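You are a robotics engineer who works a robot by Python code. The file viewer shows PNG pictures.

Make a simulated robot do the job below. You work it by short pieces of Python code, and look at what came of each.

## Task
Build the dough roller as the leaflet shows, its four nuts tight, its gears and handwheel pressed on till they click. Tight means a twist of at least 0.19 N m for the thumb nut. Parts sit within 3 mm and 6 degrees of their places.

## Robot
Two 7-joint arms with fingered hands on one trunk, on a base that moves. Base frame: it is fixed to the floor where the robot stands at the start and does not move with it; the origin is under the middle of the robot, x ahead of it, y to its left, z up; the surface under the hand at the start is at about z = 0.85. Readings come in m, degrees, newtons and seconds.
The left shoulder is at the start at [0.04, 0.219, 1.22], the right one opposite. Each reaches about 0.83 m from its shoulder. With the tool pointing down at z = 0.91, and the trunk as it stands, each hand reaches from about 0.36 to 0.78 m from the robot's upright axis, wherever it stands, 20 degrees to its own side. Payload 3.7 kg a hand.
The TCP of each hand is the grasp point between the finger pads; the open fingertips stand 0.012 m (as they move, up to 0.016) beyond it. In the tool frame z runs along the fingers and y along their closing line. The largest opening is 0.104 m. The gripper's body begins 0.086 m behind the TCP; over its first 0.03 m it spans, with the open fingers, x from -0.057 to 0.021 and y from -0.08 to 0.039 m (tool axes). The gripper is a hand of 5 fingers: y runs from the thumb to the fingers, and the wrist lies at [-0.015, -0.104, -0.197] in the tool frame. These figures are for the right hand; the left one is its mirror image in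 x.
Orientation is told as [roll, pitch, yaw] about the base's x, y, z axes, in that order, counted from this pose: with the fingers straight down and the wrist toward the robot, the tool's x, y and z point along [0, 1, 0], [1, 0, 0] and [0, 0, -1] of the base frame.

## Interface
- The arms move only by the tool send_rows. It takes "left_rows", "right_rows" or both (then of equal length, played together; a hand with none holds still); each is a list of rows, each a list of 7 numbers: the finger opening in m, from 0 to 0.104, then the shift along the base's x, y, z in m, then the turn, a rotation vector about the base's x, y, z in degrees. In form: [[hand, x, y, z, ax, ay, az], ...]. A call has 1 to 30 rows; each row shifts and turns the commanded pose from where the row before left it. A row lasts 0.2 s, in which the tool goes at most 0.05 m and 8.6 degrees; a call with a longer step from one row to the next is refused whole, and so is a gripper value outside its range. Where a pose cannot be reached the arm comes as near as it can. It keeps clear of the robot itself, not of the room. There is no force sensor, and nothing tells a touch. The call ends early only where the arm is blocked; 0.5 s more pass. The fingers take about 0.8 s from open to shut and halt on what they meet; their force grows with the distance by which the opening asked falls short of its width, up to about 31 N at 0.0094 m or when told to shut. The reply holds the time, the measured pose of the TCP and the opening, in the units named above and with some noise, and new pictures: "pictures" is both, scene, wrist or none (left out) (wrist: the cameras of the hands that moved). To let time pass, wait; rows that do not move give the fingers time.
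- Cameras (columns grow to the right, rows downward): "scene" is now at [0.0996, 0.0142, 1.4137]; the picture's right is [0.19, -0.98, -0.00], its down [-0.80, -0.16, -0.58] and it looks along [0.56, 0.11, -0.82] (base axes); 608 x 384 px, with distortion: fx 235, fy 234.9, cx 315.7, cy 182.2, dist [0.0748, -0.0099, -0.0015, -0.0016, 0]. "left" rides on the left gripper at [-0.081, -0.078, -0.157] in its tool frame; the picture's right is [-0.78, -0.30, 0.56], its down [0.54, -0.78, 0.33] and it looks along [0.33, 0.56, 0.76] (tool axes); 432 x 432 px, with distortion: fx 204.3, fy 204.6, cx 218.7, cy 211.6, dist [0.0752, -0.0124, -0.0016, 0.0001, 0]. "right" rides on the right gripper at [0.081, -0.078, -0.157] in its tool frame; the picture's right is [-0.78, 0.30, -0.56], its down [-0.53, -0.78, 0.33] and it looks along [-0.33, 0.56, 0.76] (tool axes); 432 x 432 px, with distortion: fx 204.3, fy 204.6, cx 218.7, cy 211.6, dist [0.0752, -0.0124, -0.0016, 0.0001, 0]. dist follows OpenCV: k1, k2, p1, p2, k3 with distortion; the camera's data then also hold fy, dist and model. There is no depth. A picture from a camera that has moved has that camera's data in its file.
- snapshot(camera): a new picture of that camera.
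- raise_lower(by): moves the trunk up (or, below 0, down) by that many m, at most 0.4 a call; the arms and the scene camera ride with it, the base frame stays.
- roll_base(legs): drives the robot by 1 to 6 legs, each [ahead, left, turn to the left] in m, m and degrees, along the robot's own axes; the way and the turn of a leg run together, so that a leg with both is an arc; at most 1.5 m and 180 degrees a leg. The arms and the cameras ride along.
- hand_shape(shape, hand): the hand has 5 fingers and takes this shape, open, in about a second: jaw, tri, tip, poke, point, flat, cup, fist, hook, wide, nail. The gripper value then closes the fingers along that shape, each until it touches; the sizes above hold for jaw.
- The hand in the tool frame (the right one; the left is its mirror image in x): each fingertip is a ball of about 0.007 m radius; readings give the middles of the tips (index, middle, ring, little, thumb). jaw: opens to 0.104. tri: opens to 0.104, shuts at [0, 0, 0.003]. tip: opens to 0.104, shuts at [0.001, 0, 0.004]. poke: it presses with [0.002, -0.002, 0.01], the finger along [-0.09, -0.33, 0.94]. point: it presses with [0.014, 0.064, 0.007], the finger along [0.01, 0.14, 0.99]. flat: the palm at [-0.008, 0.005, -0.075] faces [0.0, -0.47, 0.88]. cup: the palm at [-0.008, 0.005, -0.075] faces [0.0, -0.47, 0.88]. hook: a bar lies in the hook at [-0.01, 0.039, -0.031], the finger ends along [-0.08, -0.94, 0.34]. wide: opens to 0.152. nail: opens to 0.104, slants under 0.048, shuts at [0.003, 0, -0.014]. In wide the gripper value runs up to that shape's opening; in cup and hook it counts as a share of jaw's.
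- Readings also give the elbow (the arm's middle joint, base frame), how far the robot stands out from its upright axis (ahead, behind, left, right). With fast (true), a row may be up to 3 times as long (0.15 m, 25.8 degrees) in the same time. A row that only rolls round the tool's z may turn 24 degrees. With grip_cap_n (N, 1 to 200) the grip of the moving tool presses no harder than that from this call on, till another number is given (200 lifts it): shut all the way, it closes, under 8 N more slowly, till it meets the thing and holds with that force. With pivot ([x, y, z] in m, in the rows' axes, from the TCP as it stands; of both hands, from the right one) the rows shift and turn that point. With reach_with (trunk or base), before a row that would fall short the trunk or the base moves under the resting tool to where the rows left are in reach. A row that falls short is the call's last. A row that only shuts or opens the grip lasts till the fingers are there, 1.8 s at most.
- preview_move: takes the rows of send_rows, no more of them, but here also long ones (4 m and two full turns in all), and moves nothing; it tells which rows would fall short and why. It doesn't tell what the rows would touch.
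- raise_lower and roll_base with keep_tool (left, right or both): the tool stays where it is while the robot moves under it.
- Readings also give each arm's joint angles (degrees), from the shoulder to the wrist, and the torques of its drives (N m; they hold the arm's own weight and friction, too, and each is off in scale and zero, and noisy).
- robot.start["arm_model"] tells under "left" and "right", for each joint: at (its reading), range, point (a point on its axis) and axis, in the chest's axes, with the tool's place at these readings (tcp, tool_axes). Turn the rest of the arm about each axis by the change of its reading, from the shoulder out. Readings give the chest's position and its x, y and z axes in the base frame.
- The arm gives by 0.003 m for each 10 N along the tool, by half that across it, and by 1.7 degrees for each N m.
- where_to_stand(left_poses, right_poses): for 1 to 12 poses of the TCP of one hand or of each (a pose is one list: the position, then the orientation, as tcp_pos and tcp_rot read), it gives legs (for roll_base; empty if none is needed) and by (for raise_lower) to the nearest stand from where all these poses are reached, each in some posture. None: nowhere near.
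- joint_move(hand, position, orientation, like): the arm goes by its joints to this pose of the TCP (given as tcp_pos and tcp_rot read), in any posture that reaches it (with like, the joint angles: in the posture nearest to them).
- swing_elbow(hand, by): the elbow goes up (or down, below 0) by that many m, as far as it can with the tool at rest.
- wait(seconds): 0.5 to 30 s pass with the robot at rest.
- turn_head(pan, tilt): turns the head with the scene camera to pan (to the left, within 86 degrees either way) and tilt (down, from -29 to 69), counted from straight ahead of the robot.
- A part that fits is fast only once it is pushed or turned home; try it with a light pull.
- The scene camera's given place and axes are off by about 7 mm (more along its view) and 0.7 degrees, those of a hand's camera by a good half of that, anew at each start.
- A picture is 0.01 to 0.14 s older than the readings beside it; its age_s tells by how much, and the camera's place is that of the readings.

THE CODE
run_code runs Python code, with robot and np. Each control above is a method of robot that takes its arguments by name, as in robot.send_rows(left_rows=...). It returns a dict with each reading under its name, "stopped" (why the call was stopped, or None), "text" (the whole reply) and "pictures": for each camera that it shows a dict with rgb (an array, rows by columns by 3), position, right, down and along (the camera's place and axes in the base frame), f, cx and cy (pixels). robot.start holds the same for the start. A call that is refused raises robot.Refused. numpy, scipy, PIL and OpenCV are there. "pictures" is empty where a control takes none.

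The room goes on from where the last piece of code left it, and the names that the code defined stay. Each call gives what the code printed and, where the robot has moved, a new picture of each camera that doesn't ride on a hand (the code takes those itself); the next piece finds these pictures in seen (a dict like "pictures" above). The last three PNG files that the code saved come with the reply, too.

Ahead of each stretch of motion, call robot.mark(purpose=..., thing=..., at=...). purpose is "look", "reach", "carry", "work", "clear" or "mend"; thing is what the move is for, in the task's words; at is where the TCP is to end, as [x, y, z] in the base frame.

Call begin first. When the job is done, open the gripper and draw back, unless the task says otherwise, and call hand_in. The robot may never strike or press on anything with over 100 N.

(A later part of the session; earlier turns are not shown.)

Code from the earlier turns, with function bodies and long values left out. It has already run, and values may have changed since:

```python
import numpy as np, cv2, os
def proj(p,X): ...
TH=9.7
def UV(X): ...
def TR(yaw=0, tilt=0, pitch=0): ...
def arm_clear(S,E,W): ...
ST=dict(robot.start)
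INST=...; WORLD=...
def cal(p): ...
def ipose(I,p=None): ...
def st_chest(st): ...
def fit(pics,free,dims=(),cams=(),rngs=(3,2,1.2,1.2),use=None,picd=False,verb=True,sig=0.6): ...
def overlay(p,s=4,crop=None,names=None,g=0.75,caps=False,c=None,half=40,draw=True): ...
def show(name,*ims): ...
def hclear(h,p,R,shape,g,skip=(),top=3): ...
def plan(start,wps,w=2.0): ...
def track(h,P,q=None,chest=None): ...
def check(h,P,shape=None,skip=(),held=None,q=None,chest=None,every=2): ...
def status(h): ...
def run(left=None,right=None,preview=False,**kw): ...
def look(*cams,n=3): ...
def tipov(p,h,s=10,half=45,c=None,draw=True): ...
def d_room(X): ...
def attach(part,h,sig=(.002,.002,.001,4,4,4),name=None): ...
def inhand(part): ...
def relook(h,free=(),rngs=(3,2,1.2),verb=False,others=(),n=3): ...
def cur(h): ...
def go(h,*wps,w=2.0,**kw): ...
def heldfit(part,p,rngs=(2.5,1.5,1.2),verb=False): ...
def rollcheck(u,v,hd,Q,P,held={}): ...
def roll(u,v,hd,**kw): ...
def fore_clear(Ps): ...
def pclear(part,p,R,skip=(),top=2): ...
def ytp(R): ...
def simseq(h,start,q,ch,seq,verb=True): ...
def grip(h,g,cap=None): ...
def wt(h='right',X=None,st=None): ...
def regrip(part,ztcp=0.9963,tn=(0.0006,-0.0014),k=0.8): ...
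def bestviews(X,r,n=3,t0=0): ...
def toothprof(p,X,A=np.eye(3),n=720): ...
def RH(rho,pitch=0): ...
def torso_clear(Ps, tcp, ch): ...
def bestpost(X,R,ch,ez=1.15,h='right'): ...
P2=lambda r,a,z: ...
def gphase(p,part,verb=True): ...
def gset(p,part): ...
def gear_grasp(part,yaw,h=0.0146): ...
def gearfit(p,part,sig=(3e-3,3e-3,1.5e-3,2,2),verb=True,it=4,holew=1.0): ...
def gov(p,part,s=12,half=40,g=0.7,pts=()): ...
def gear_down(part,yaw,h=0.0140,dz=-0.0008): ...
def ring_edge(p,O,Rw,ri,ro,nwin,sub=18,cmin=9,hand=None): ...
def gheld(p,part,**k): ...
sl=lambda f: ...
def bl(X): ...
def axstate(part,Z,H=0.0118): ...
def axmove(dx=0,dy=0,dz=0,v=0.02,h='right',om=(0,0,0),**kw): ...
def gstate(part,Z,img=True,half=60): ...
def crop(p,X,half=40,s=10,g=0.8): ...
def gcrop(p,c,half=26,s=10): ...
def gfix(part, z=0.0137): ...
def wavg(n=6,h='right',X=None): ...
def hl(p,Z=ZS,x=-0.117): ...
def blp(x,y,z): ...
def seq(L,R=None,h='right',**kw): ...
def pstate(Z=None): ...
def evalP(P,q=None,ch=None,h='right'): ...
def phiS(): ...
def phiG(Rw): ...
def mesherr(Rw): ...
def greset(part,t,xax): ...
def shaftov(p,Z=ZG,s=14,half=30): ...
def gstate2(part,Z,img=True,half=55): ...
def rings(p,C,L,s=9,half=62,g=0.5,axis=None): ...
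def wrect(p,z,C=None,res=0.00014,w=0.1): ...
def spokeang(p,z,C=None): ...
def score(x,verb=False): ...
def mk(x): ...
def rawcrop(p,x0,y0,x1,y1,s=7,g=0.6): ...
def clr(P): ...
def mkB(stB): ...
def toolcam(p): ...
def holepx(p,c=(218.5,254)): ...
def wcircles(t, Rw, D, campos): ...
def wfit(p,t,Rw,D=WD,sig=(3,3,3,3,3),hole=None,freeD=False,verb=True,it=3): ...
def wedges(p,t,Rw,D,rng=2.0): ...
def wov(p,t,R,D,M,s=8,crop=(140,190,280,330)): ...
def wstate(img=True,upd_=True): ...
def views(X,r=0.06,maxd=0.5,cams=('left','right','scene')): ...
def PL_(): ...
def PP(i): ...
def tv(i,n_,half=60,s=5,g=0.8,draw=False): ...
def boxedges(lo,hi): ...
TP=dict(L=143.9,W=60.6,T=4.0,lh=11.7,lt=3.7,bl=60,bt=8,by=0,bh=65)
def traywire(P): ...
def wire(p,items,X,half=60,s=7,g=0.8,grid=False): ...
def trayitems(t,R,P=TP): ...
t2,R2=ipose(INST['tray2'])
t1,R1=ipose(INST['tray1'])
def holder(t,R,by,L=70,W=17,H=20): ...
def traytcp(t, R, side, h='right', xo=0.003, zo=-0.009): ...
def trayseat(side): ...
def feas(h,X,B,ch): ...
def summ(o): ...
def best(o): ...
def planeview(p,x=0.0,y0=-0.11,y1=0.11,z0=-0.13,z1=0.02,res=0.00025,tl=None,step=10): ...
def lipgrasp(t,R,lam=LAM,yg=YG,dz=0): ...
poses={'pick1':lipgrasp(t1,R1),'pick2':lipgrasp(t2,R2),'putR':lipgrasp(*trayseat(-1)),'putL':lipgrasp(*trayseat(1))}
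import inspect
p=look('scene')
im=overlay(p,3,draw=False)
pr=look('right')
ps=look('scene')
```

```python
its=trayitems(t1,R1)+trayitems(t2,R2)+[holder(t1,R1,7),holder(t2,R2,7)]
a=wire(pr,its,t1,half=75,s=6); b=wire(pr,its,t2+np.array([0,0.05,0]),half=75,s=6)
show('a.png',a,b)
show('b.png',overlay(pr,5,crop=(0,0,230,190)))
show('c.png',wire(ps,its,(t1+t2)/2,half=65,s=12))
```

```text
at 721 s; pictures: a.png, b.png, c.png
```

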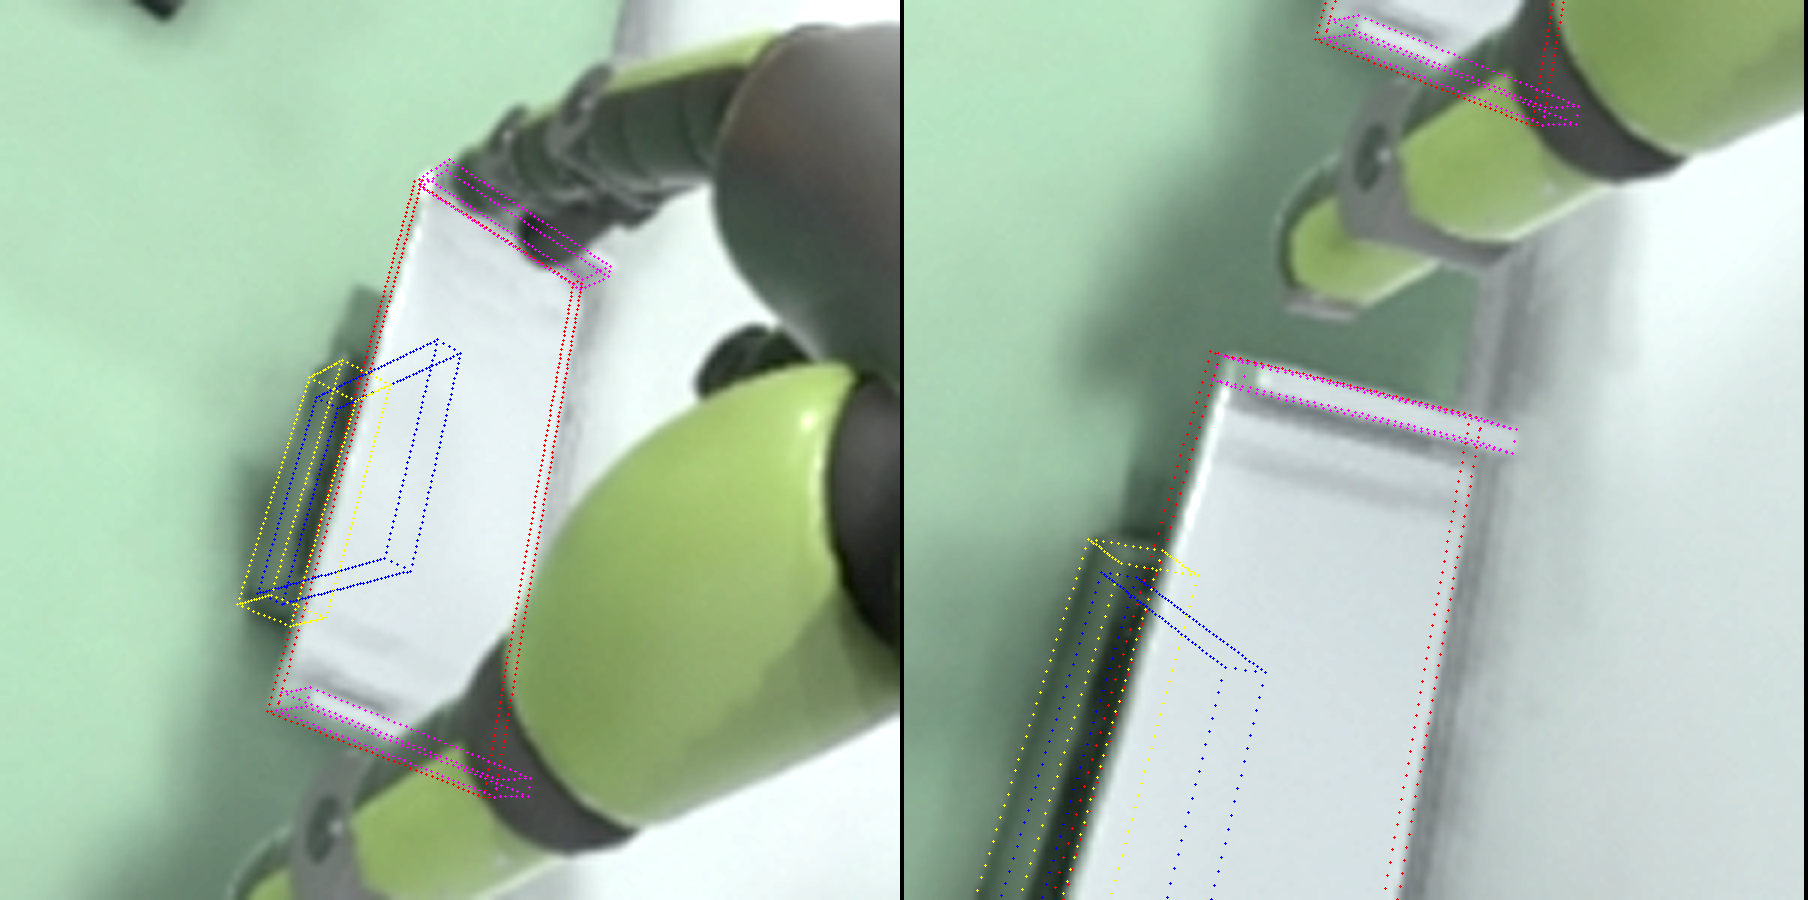

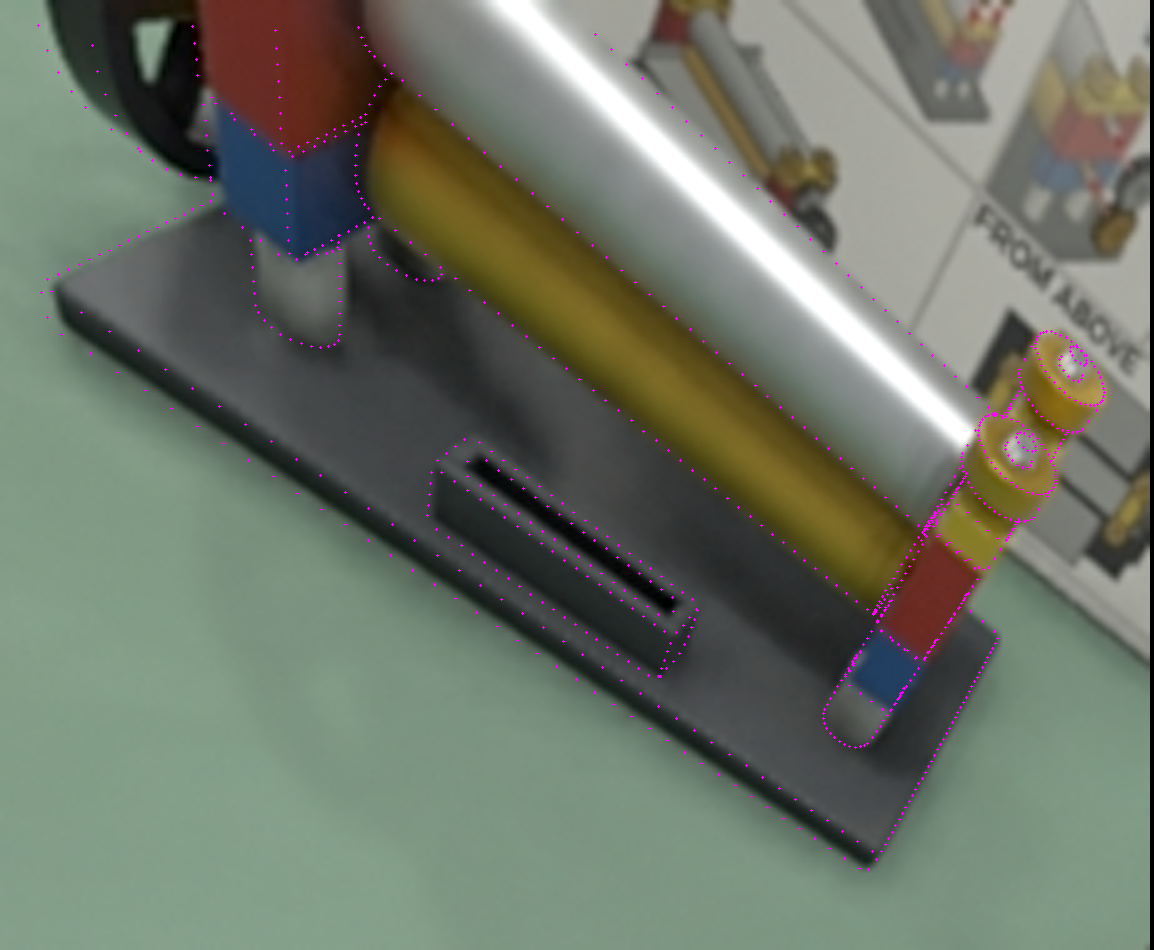

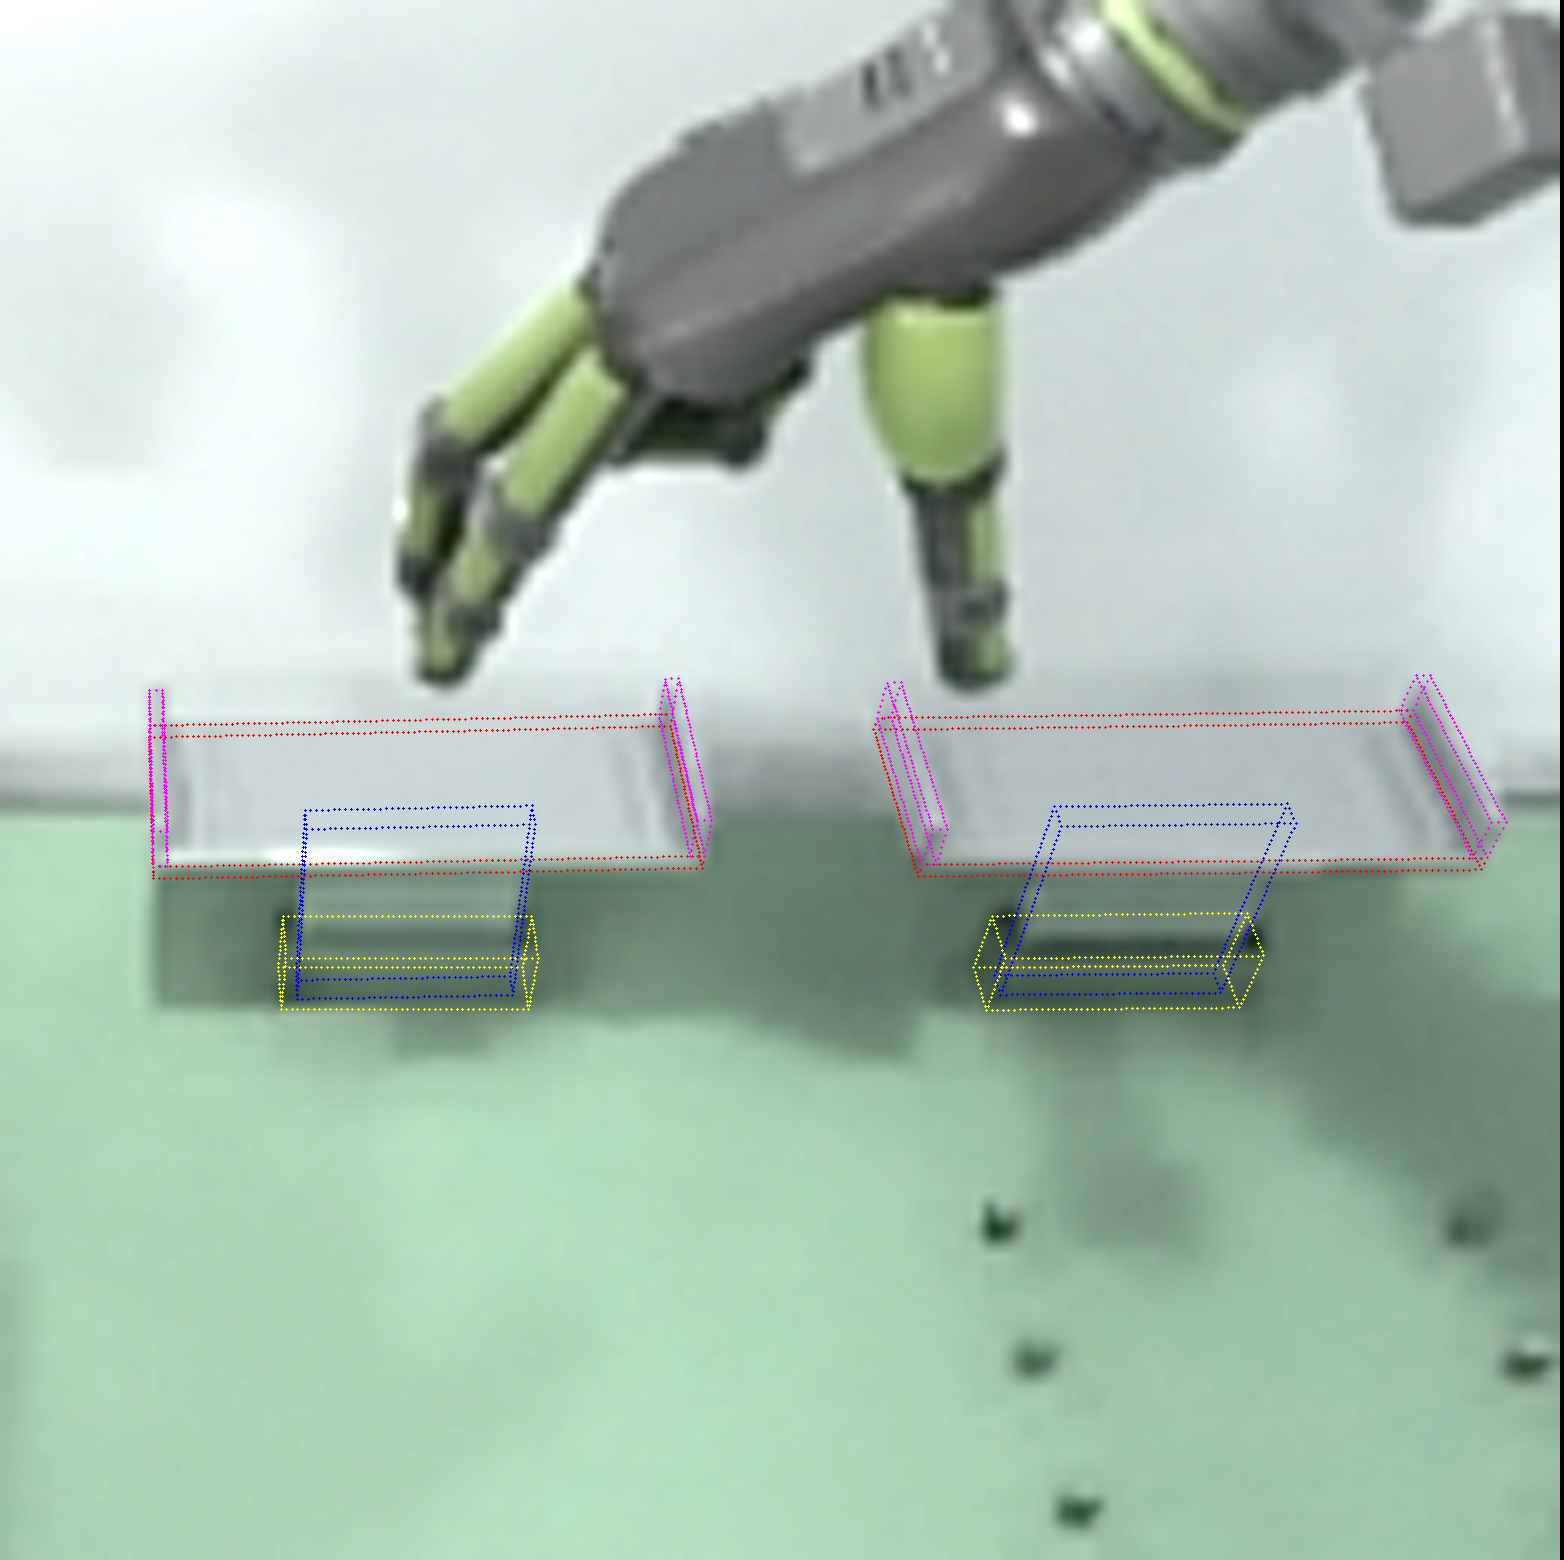

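```python
q0=np.array(ST['right_joints'] if 'right_joints' in ST else [83.2, 76.5, -82.7, 78.1, 119.1, -68.9, -58.7]); CH=st_chest(ST)
print([k for k in ST.keys()])
pg,Rg=lipgrasp(t1,R1); print(UV(pg)*1e3, ytp(Rg))
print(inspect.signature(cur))
P=plan(cur('right'),[dict(p=pg+np.array([0,0,0.05]),R=Rg,g=0.02,v=0.035),dict(p=pg+np.array([0,0,0.025]),R=Rg,g=0.02,v=0.012)])
print(len(P))
Q,mar,c,e,an=evalP(P); print(Q[-1].round(0),mar.round(0),(c*1e3).round(0),e,an)
for p_,R_,g_ in P: print((UV(p_)*1e3).round(0),np.round(ytp(R_),0),round(g_,3),hclear('right',p_,R_,'tri',max(g_,0.02),top=2))
run(right=P,preview=True)
```

```text
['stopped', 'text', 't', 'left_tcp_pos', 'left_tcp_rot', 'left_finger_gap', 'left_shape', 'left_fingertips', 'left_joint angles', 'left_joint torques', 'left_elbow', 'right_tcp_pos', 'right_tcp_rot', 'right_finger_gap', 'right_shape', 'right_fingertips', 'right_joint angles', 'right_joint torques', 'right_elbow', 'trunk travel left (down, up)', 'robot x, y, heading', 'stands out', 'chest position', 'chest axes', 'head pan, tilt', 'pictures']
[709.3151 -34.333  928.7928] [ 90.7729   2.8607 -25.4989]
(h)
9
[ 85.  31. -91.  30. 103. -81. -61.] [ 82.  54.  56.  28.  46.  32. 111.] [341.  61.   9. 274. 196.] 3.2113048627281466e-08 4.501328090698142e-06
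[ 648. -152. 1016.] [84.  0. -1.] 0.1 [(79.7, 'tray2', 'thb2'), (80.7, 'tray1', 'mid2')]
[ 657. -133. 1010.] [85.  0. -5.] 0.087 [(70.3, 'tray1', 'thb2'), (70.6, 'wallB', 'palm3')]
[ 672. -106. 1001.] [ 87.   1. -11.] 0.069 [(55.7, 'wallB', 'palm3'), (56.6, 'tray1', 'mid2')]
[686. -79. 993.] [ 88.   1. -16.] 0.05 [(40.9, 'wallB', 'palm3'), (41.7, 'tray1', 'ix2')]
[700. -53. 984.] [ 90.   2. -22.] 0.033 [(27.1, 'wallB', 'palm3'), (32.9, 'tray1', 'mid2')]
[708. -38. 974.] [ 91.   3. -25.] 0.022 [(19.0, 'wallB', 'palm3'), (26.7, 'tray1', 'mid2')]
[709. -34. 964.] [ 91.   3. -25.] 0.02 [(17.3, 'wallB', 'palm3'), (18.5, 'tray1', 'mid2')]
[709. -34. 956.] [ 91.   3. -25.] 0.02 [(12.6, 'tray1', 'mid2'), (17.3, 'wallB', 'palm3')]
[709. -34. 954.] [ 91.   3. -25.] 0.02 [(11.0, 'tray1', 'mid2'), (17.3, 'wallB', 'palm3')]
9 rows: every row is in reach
at 721 s; pictures: scene
```

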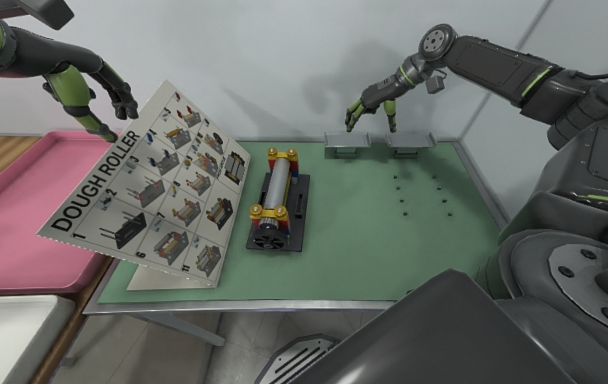

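```python
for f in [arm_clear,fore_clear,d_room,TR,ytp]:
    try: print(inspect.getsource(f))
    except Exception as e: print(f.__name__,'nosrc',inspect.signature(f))
print(ST['right_fingertips'])
q0=np.array(ST['right_joint angles'])
for tl in (2.9,0,-2,-4):
  for yg in (-7,0):
    pg,Rg=lipgrasp(t1,R1,yg=yg); Rg=TR(90.8,tl,-24.5)
    P=plan(cur('right'),[dict(p=pg+np.array([0,0,0.05]),R=Rg,g=0.02,v=0.035),dict(p=pg,R=Rg,g=0.02,v=0.012)])
    Q,mar,c,e,an=evalP(P); print(tl,yg,Q[-1].round(0),(c*1e3).round(0),hclear('right',pg,Rg,'tri',0.02,skip=('tray1',),top=2))
tr=track('right',P,q0,CH); Ps=tr[-1][3]; print([(UV(x)*1e3).round(0) for x in Ps])
```

```text
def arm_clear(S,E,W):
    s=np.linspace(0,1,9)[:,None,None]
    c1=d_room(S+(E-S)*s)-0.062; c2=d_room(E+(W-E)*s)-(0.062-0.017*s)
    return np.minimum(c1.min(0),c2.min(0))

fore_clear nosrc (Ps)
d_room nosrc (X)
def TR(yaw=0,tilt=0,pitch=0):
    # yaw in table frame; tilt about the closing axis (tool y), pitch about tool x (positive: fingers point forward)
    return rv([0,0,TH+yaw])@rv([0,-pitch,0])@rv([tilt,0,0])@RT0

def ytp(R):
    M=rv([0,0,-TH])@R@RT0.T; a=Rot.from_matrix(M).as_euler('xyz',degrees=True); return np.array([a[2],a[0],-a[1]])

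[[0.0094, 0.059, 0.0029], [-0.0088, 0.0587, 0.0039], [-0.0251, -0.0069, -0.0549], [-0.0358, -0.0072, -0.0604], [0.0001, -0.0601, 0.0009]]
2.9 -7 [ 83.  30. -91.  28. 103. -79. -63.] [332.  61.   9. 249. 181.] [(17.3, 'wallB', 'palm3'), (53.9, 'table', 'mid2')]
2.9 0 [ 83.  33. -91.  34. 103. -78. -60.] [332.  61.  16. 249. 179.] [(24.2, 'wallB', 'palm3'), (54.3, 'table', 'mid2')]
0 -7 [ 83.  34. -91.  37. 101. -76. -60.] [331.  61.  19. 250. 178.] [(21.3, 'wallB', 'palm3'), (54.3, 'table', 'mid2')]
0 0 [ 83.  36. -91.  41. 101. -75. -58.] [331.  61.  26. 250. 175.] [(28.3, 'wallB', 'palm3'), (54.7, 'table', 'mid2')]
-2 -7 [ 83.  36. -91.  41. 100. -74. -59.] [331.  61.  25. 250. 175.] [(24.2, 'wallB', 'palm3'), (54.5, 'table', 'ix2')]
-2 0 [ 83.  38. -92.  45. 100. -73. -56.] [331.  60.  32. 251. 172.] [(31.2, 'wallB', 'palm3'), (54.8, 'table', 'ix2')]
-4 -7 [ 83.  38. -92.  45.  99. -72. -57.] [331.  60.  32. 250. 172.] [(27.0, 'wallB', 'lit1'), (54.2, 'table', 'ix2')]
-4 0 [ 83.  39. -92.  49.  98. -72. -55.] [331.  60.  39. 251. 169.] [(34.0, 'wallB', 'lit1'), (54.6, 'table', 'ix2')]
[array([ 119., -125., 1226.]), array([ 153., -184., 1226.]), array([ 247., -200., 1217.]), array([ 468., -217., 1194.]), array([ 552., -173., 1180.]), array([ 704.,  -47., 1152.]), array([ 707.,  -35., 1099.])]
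at 721 s; pictures: none, as the robot has not moved
```

```python
for tl in (1,0,-1):
  for yg in (-7,-9):
    pg,_=lipgrasp(t1,R1,yg=yg); Rg=TR(90.8,tl,-25.5)
    th=Rg.T@(t1-pg); Rh=Rg.T@R1
    o=[]
    for side in (-1,1):
        ts,Rs=trayseat(side); B=Rs@Rh.T; a=ts-B@th
        o.append((np.round(ytp(B),1),hclear('right',a,B,'tri',0.016,skip=('tray1','tray2'),top=3)))
    print(tl,yg,o)
print(np.round([np.degrees(np.arctan2(R1[1,0],R1[0,0]))-TH, np.degrees(np.arcsin(R1[2,0])), np.degrees(np.arcsin(R1[2,1]))],2))
print(np.round([np.degrees(np.arctan2(R2[1,0],R2[0,0]))-TH, np.degrees(np.arcsin(R2[2,0])), np.degrees(np.arcsin(R2[2,1]))],2))
```

```text
1 -7 [(array([ -3.7,  -1.9, -24. ]), [(9.0, 'red2', 'ix2'), (11.7, 'blue2', 'ix2'), (13.5, 'nutB', 'thb0')]), (array([176.3,  -1.9, -24. ]), [(9.4, 'red1', 'ix2'), (10.9, 'wheel', 'ix1'), (11.8, 'blue1', 'ix2')])]
1 -9 [(array([ -3.7,  -1.9, -24. ]), [(11.0, 'red2', 'ix2'), (13.6, 'blue2', 'ix2'), (15.2, 'nutB', 'thb0')]), (array([176.3,  -1.9, -24. ]), [(11.4, 'red1', 'ix2'), (12.6, 'wheel', 'ix1'), (13.7, 'blue1', 'ix2')])]
0 -7 [(array([ -3.7,  -2.9, -24. ]), [(8.8, 'red2', 'ix2'), (11.7, 'blue2', 'ix2'), (12.7, 'nutB', 'thb0')]), (array([176.3,  -2.9, -24. ]), [(9.2, 'red1', 'ix2'), (10.4, 'wheel', 'ix1'), (11.8, 'blue1', 'ix2')])]
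0 -9 [(array([ -3.7,  -2.9, -24. ]), [(10.8, 'red2', 'ix2'), (13.6, 'blue2', 'ix2'), (14.4, 'nutB', 'thb0')]), (array([176.3,  -2.9, -24. ]), [(11.2, 'red1', 'ix2'), (12.1, 'wheel', 'ix1'), (13.7, 'blue1', 'ix2')])]
-1 -7 [(array([ -3.7,  -3.9, -24. ]), [(8.6, 'red2', 'ix2'), (11.8, 'blue2', 'ix2'), (11.9, 'nutB', 'thb0')]), (array([176.3,  -3.9, -24. ]), [(9.0, 'red1', 'ix2'), (9.9, 'wheel', 'ix1'), (11.8, 'blue1', 'ix2')])]
-1 -9 [(array([ -3.7,  -3.9, -24. ]), [(10.6, 'red2', 'ix2'), (13.6, 'nutB', 'thb0'), (13.7, 'blue2', 'ix2')]), (array([176.3,  -3.9, -24. ]), [(11.0, 'red1', 'ix2'), (11.7, 'wheel', 'ix1'), (13.7, 'nutC', 'thb0')])]
[89.61 -1.53  2.58]
[90.14  0.03  1.26]
at 721 s; pictures: none, as the robot has not moved
```

```python
pg,_=lipgrasp(t1,R1); Rg=TR(90,0.3,-24.5)
robot.mark(purpose='reach',thing='first tray',at=[float(x) for x in pg])
P=plan(cur('right'),[dict(p=pg+np.array([0,0,0.05]),R=Rg,g=0.018,v=0.03),dict(p=pg+np.array([0,0,0.025]),R=Rg,g=0.018,v=0.012)])
print([round(x[2],4) for x in P])
r=run(right=P); wt()
pr=look('right'); ps=look('scene')
its=trayitems(t1,R1)+[holder(t1,R1,7)]
print(ST['right_fingertips'])
show('r.png',overlay(pr,3,draw=False)); show('a.png',wire(pr,its,pg,half=70,s=7),wire(ps,its,pg,half=45,s=11))
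```

```text
[np.float64(0.0996), np.float64(0.0865), np.float64(0.0689), np.float64(0.0513), np.float64(0.0338), np.float64(0.0215), np.float64(0.018), np.float64(0.018), np.float64(0.018)]
right uvz [707.2 -32.8 954.6] rpy [ 0.5 24.5 90.1] gap 0.0172 E [ 468. -197. 1210.] q [86.2, 36.0, -92.2, 40.4, 102.1, -77.9, -57.2] t 724.2
   off [-2.1  1.5  0.8] [-0.   0.2  0. ]
   F tool [0.1 0.4 0.4] Mz 0.026
[[0.0085, 0.0164, 0.0041], [-0.0094, 0.0161, 0.0045], [-0.0247, -0.0071, -0.0561], [-0.0369, -0.008, -0.0627], [0.0008, -0.0181, 0.002]]
at 724 s; pictures: scene, r.png, a.png
```

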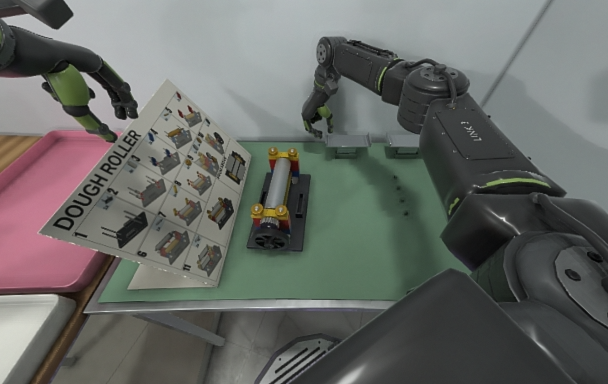

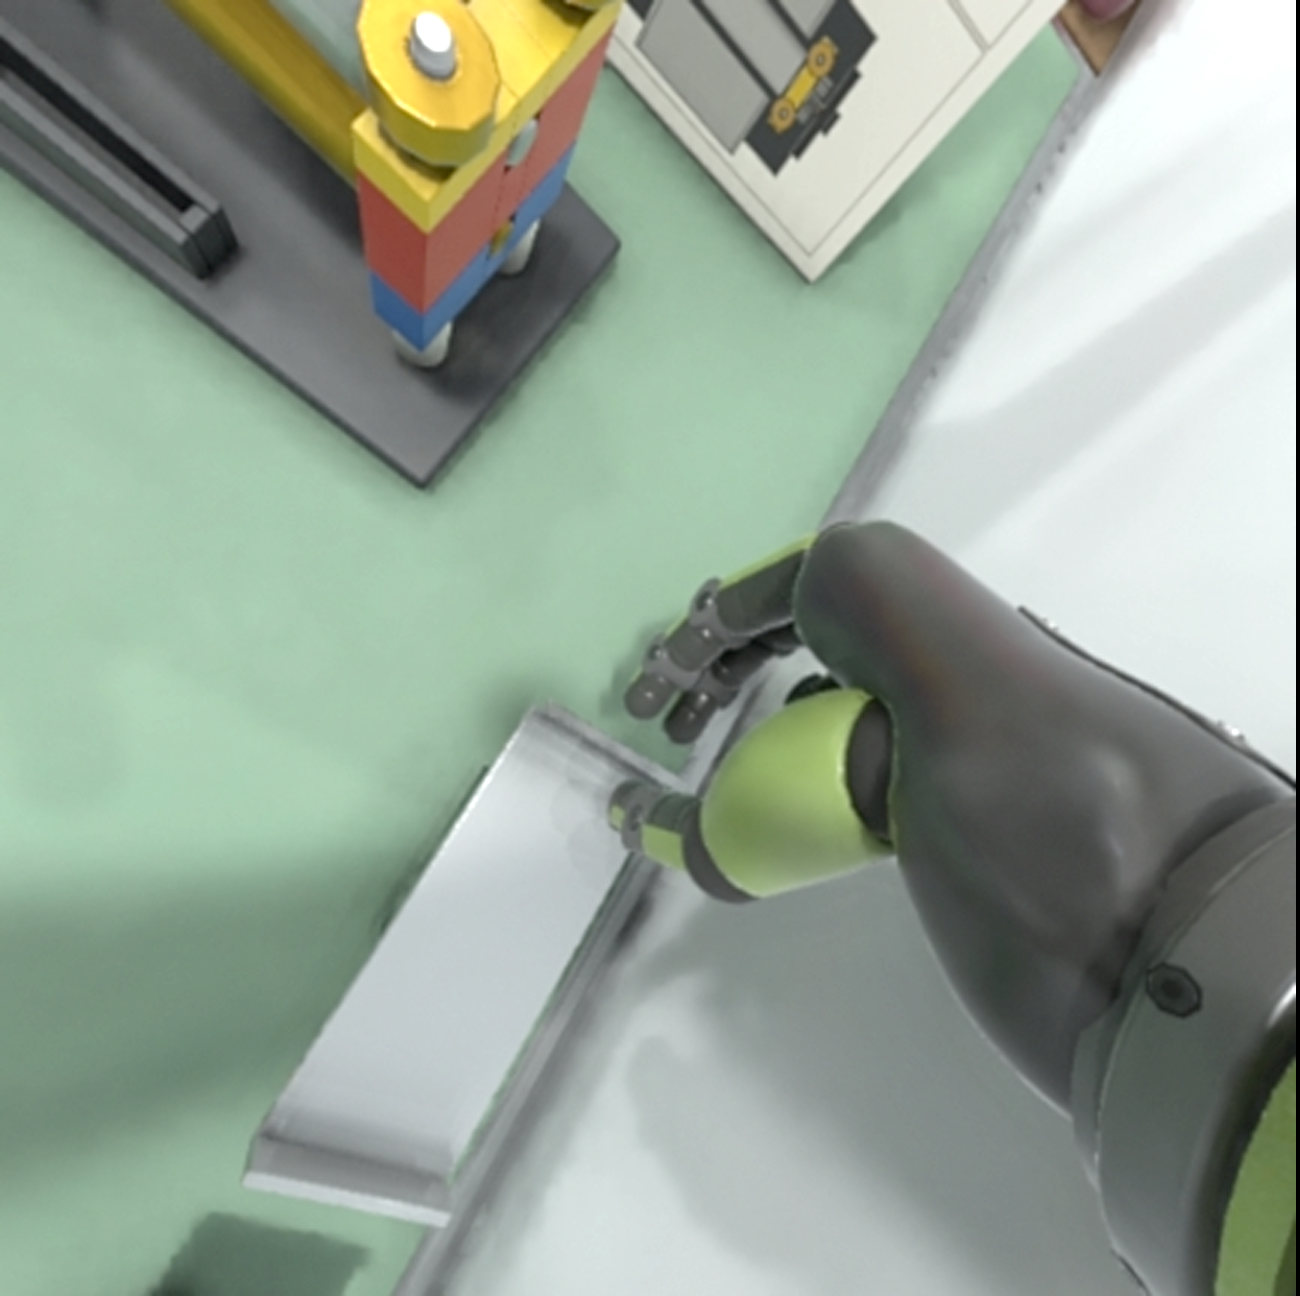

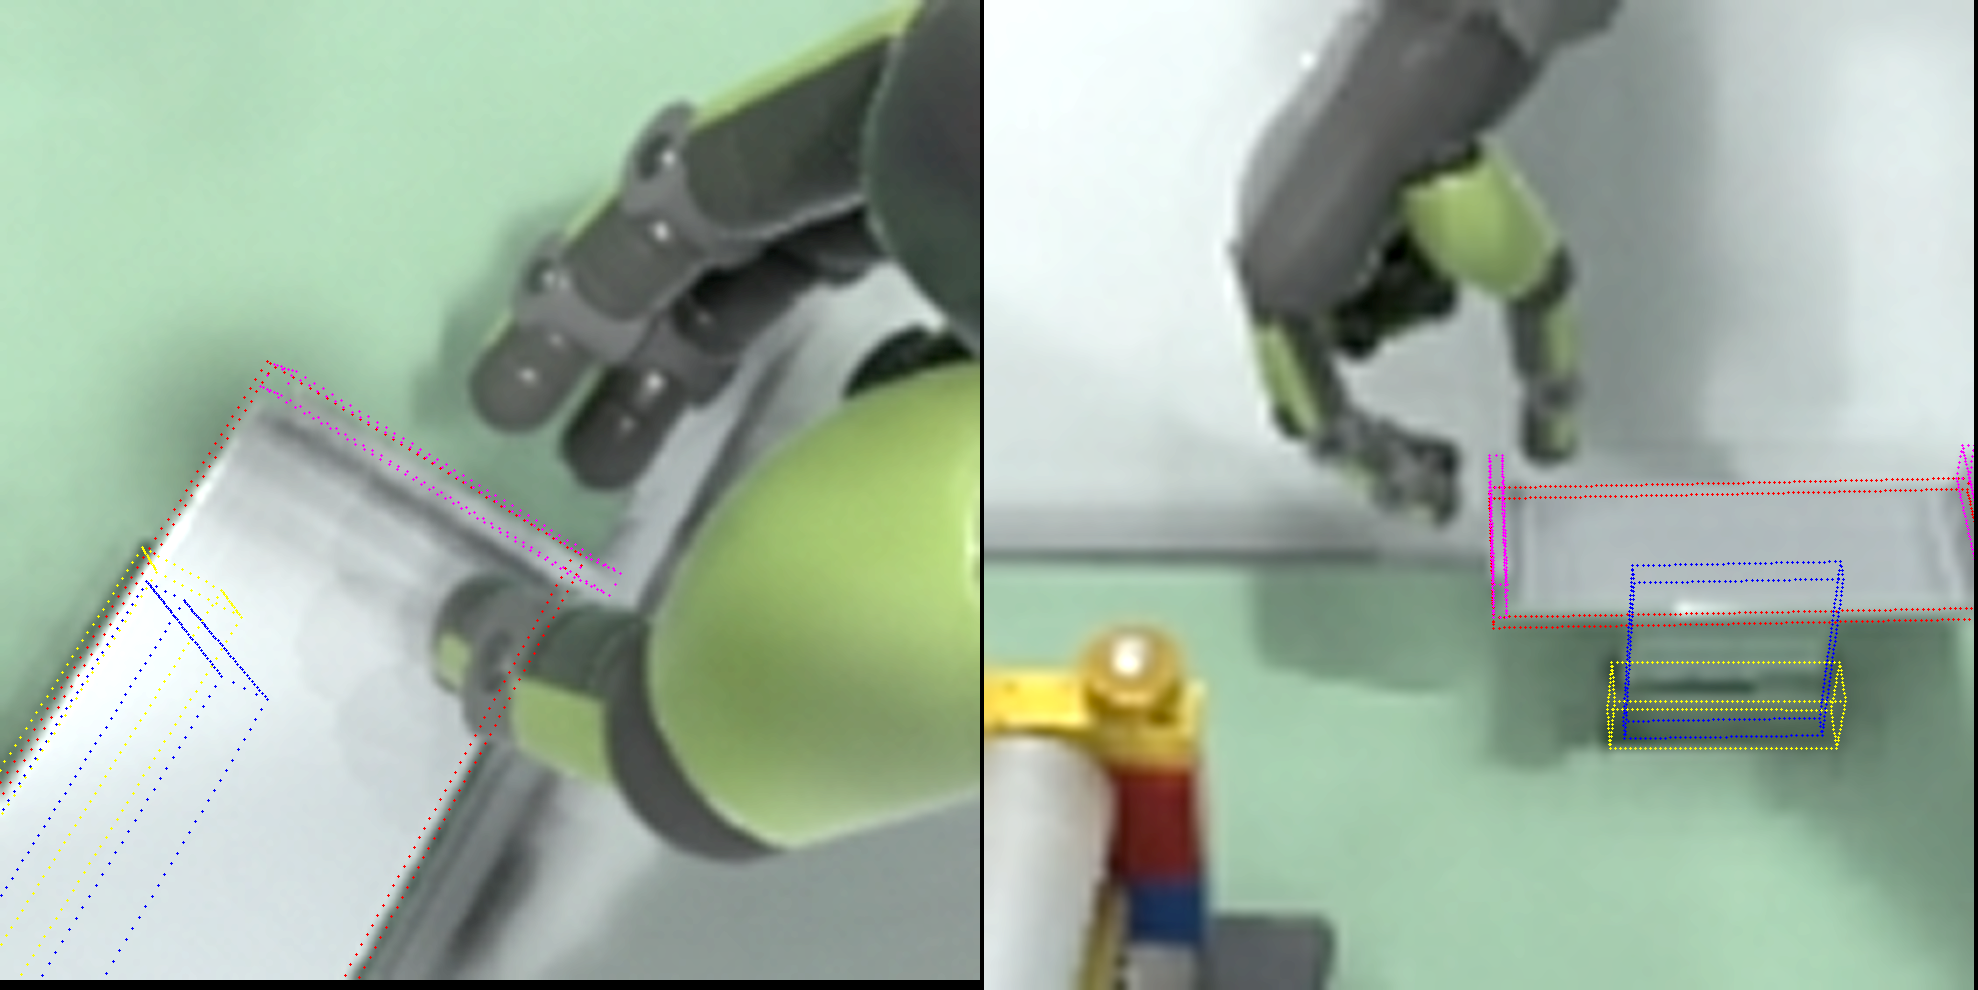

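```python
show('a.png',wire(pr,its,t1+R1@np.array([-0.015,0,0]),half=100,s=8))
show('b.png',rawcrop(pr,160,220,250,310,s=10,g=1.2),rawcrop(pr,70,340,160,430,s=10,g=1.2))
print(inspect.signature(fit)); print(INST['tray1'].keys())
```

```text
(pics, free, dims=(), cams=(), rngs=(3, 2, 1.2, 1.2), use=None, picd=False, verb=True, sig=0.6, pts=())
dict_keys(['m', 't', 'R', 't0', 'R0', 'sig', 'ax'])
at 724 s; pictures: a.png, b.png
```

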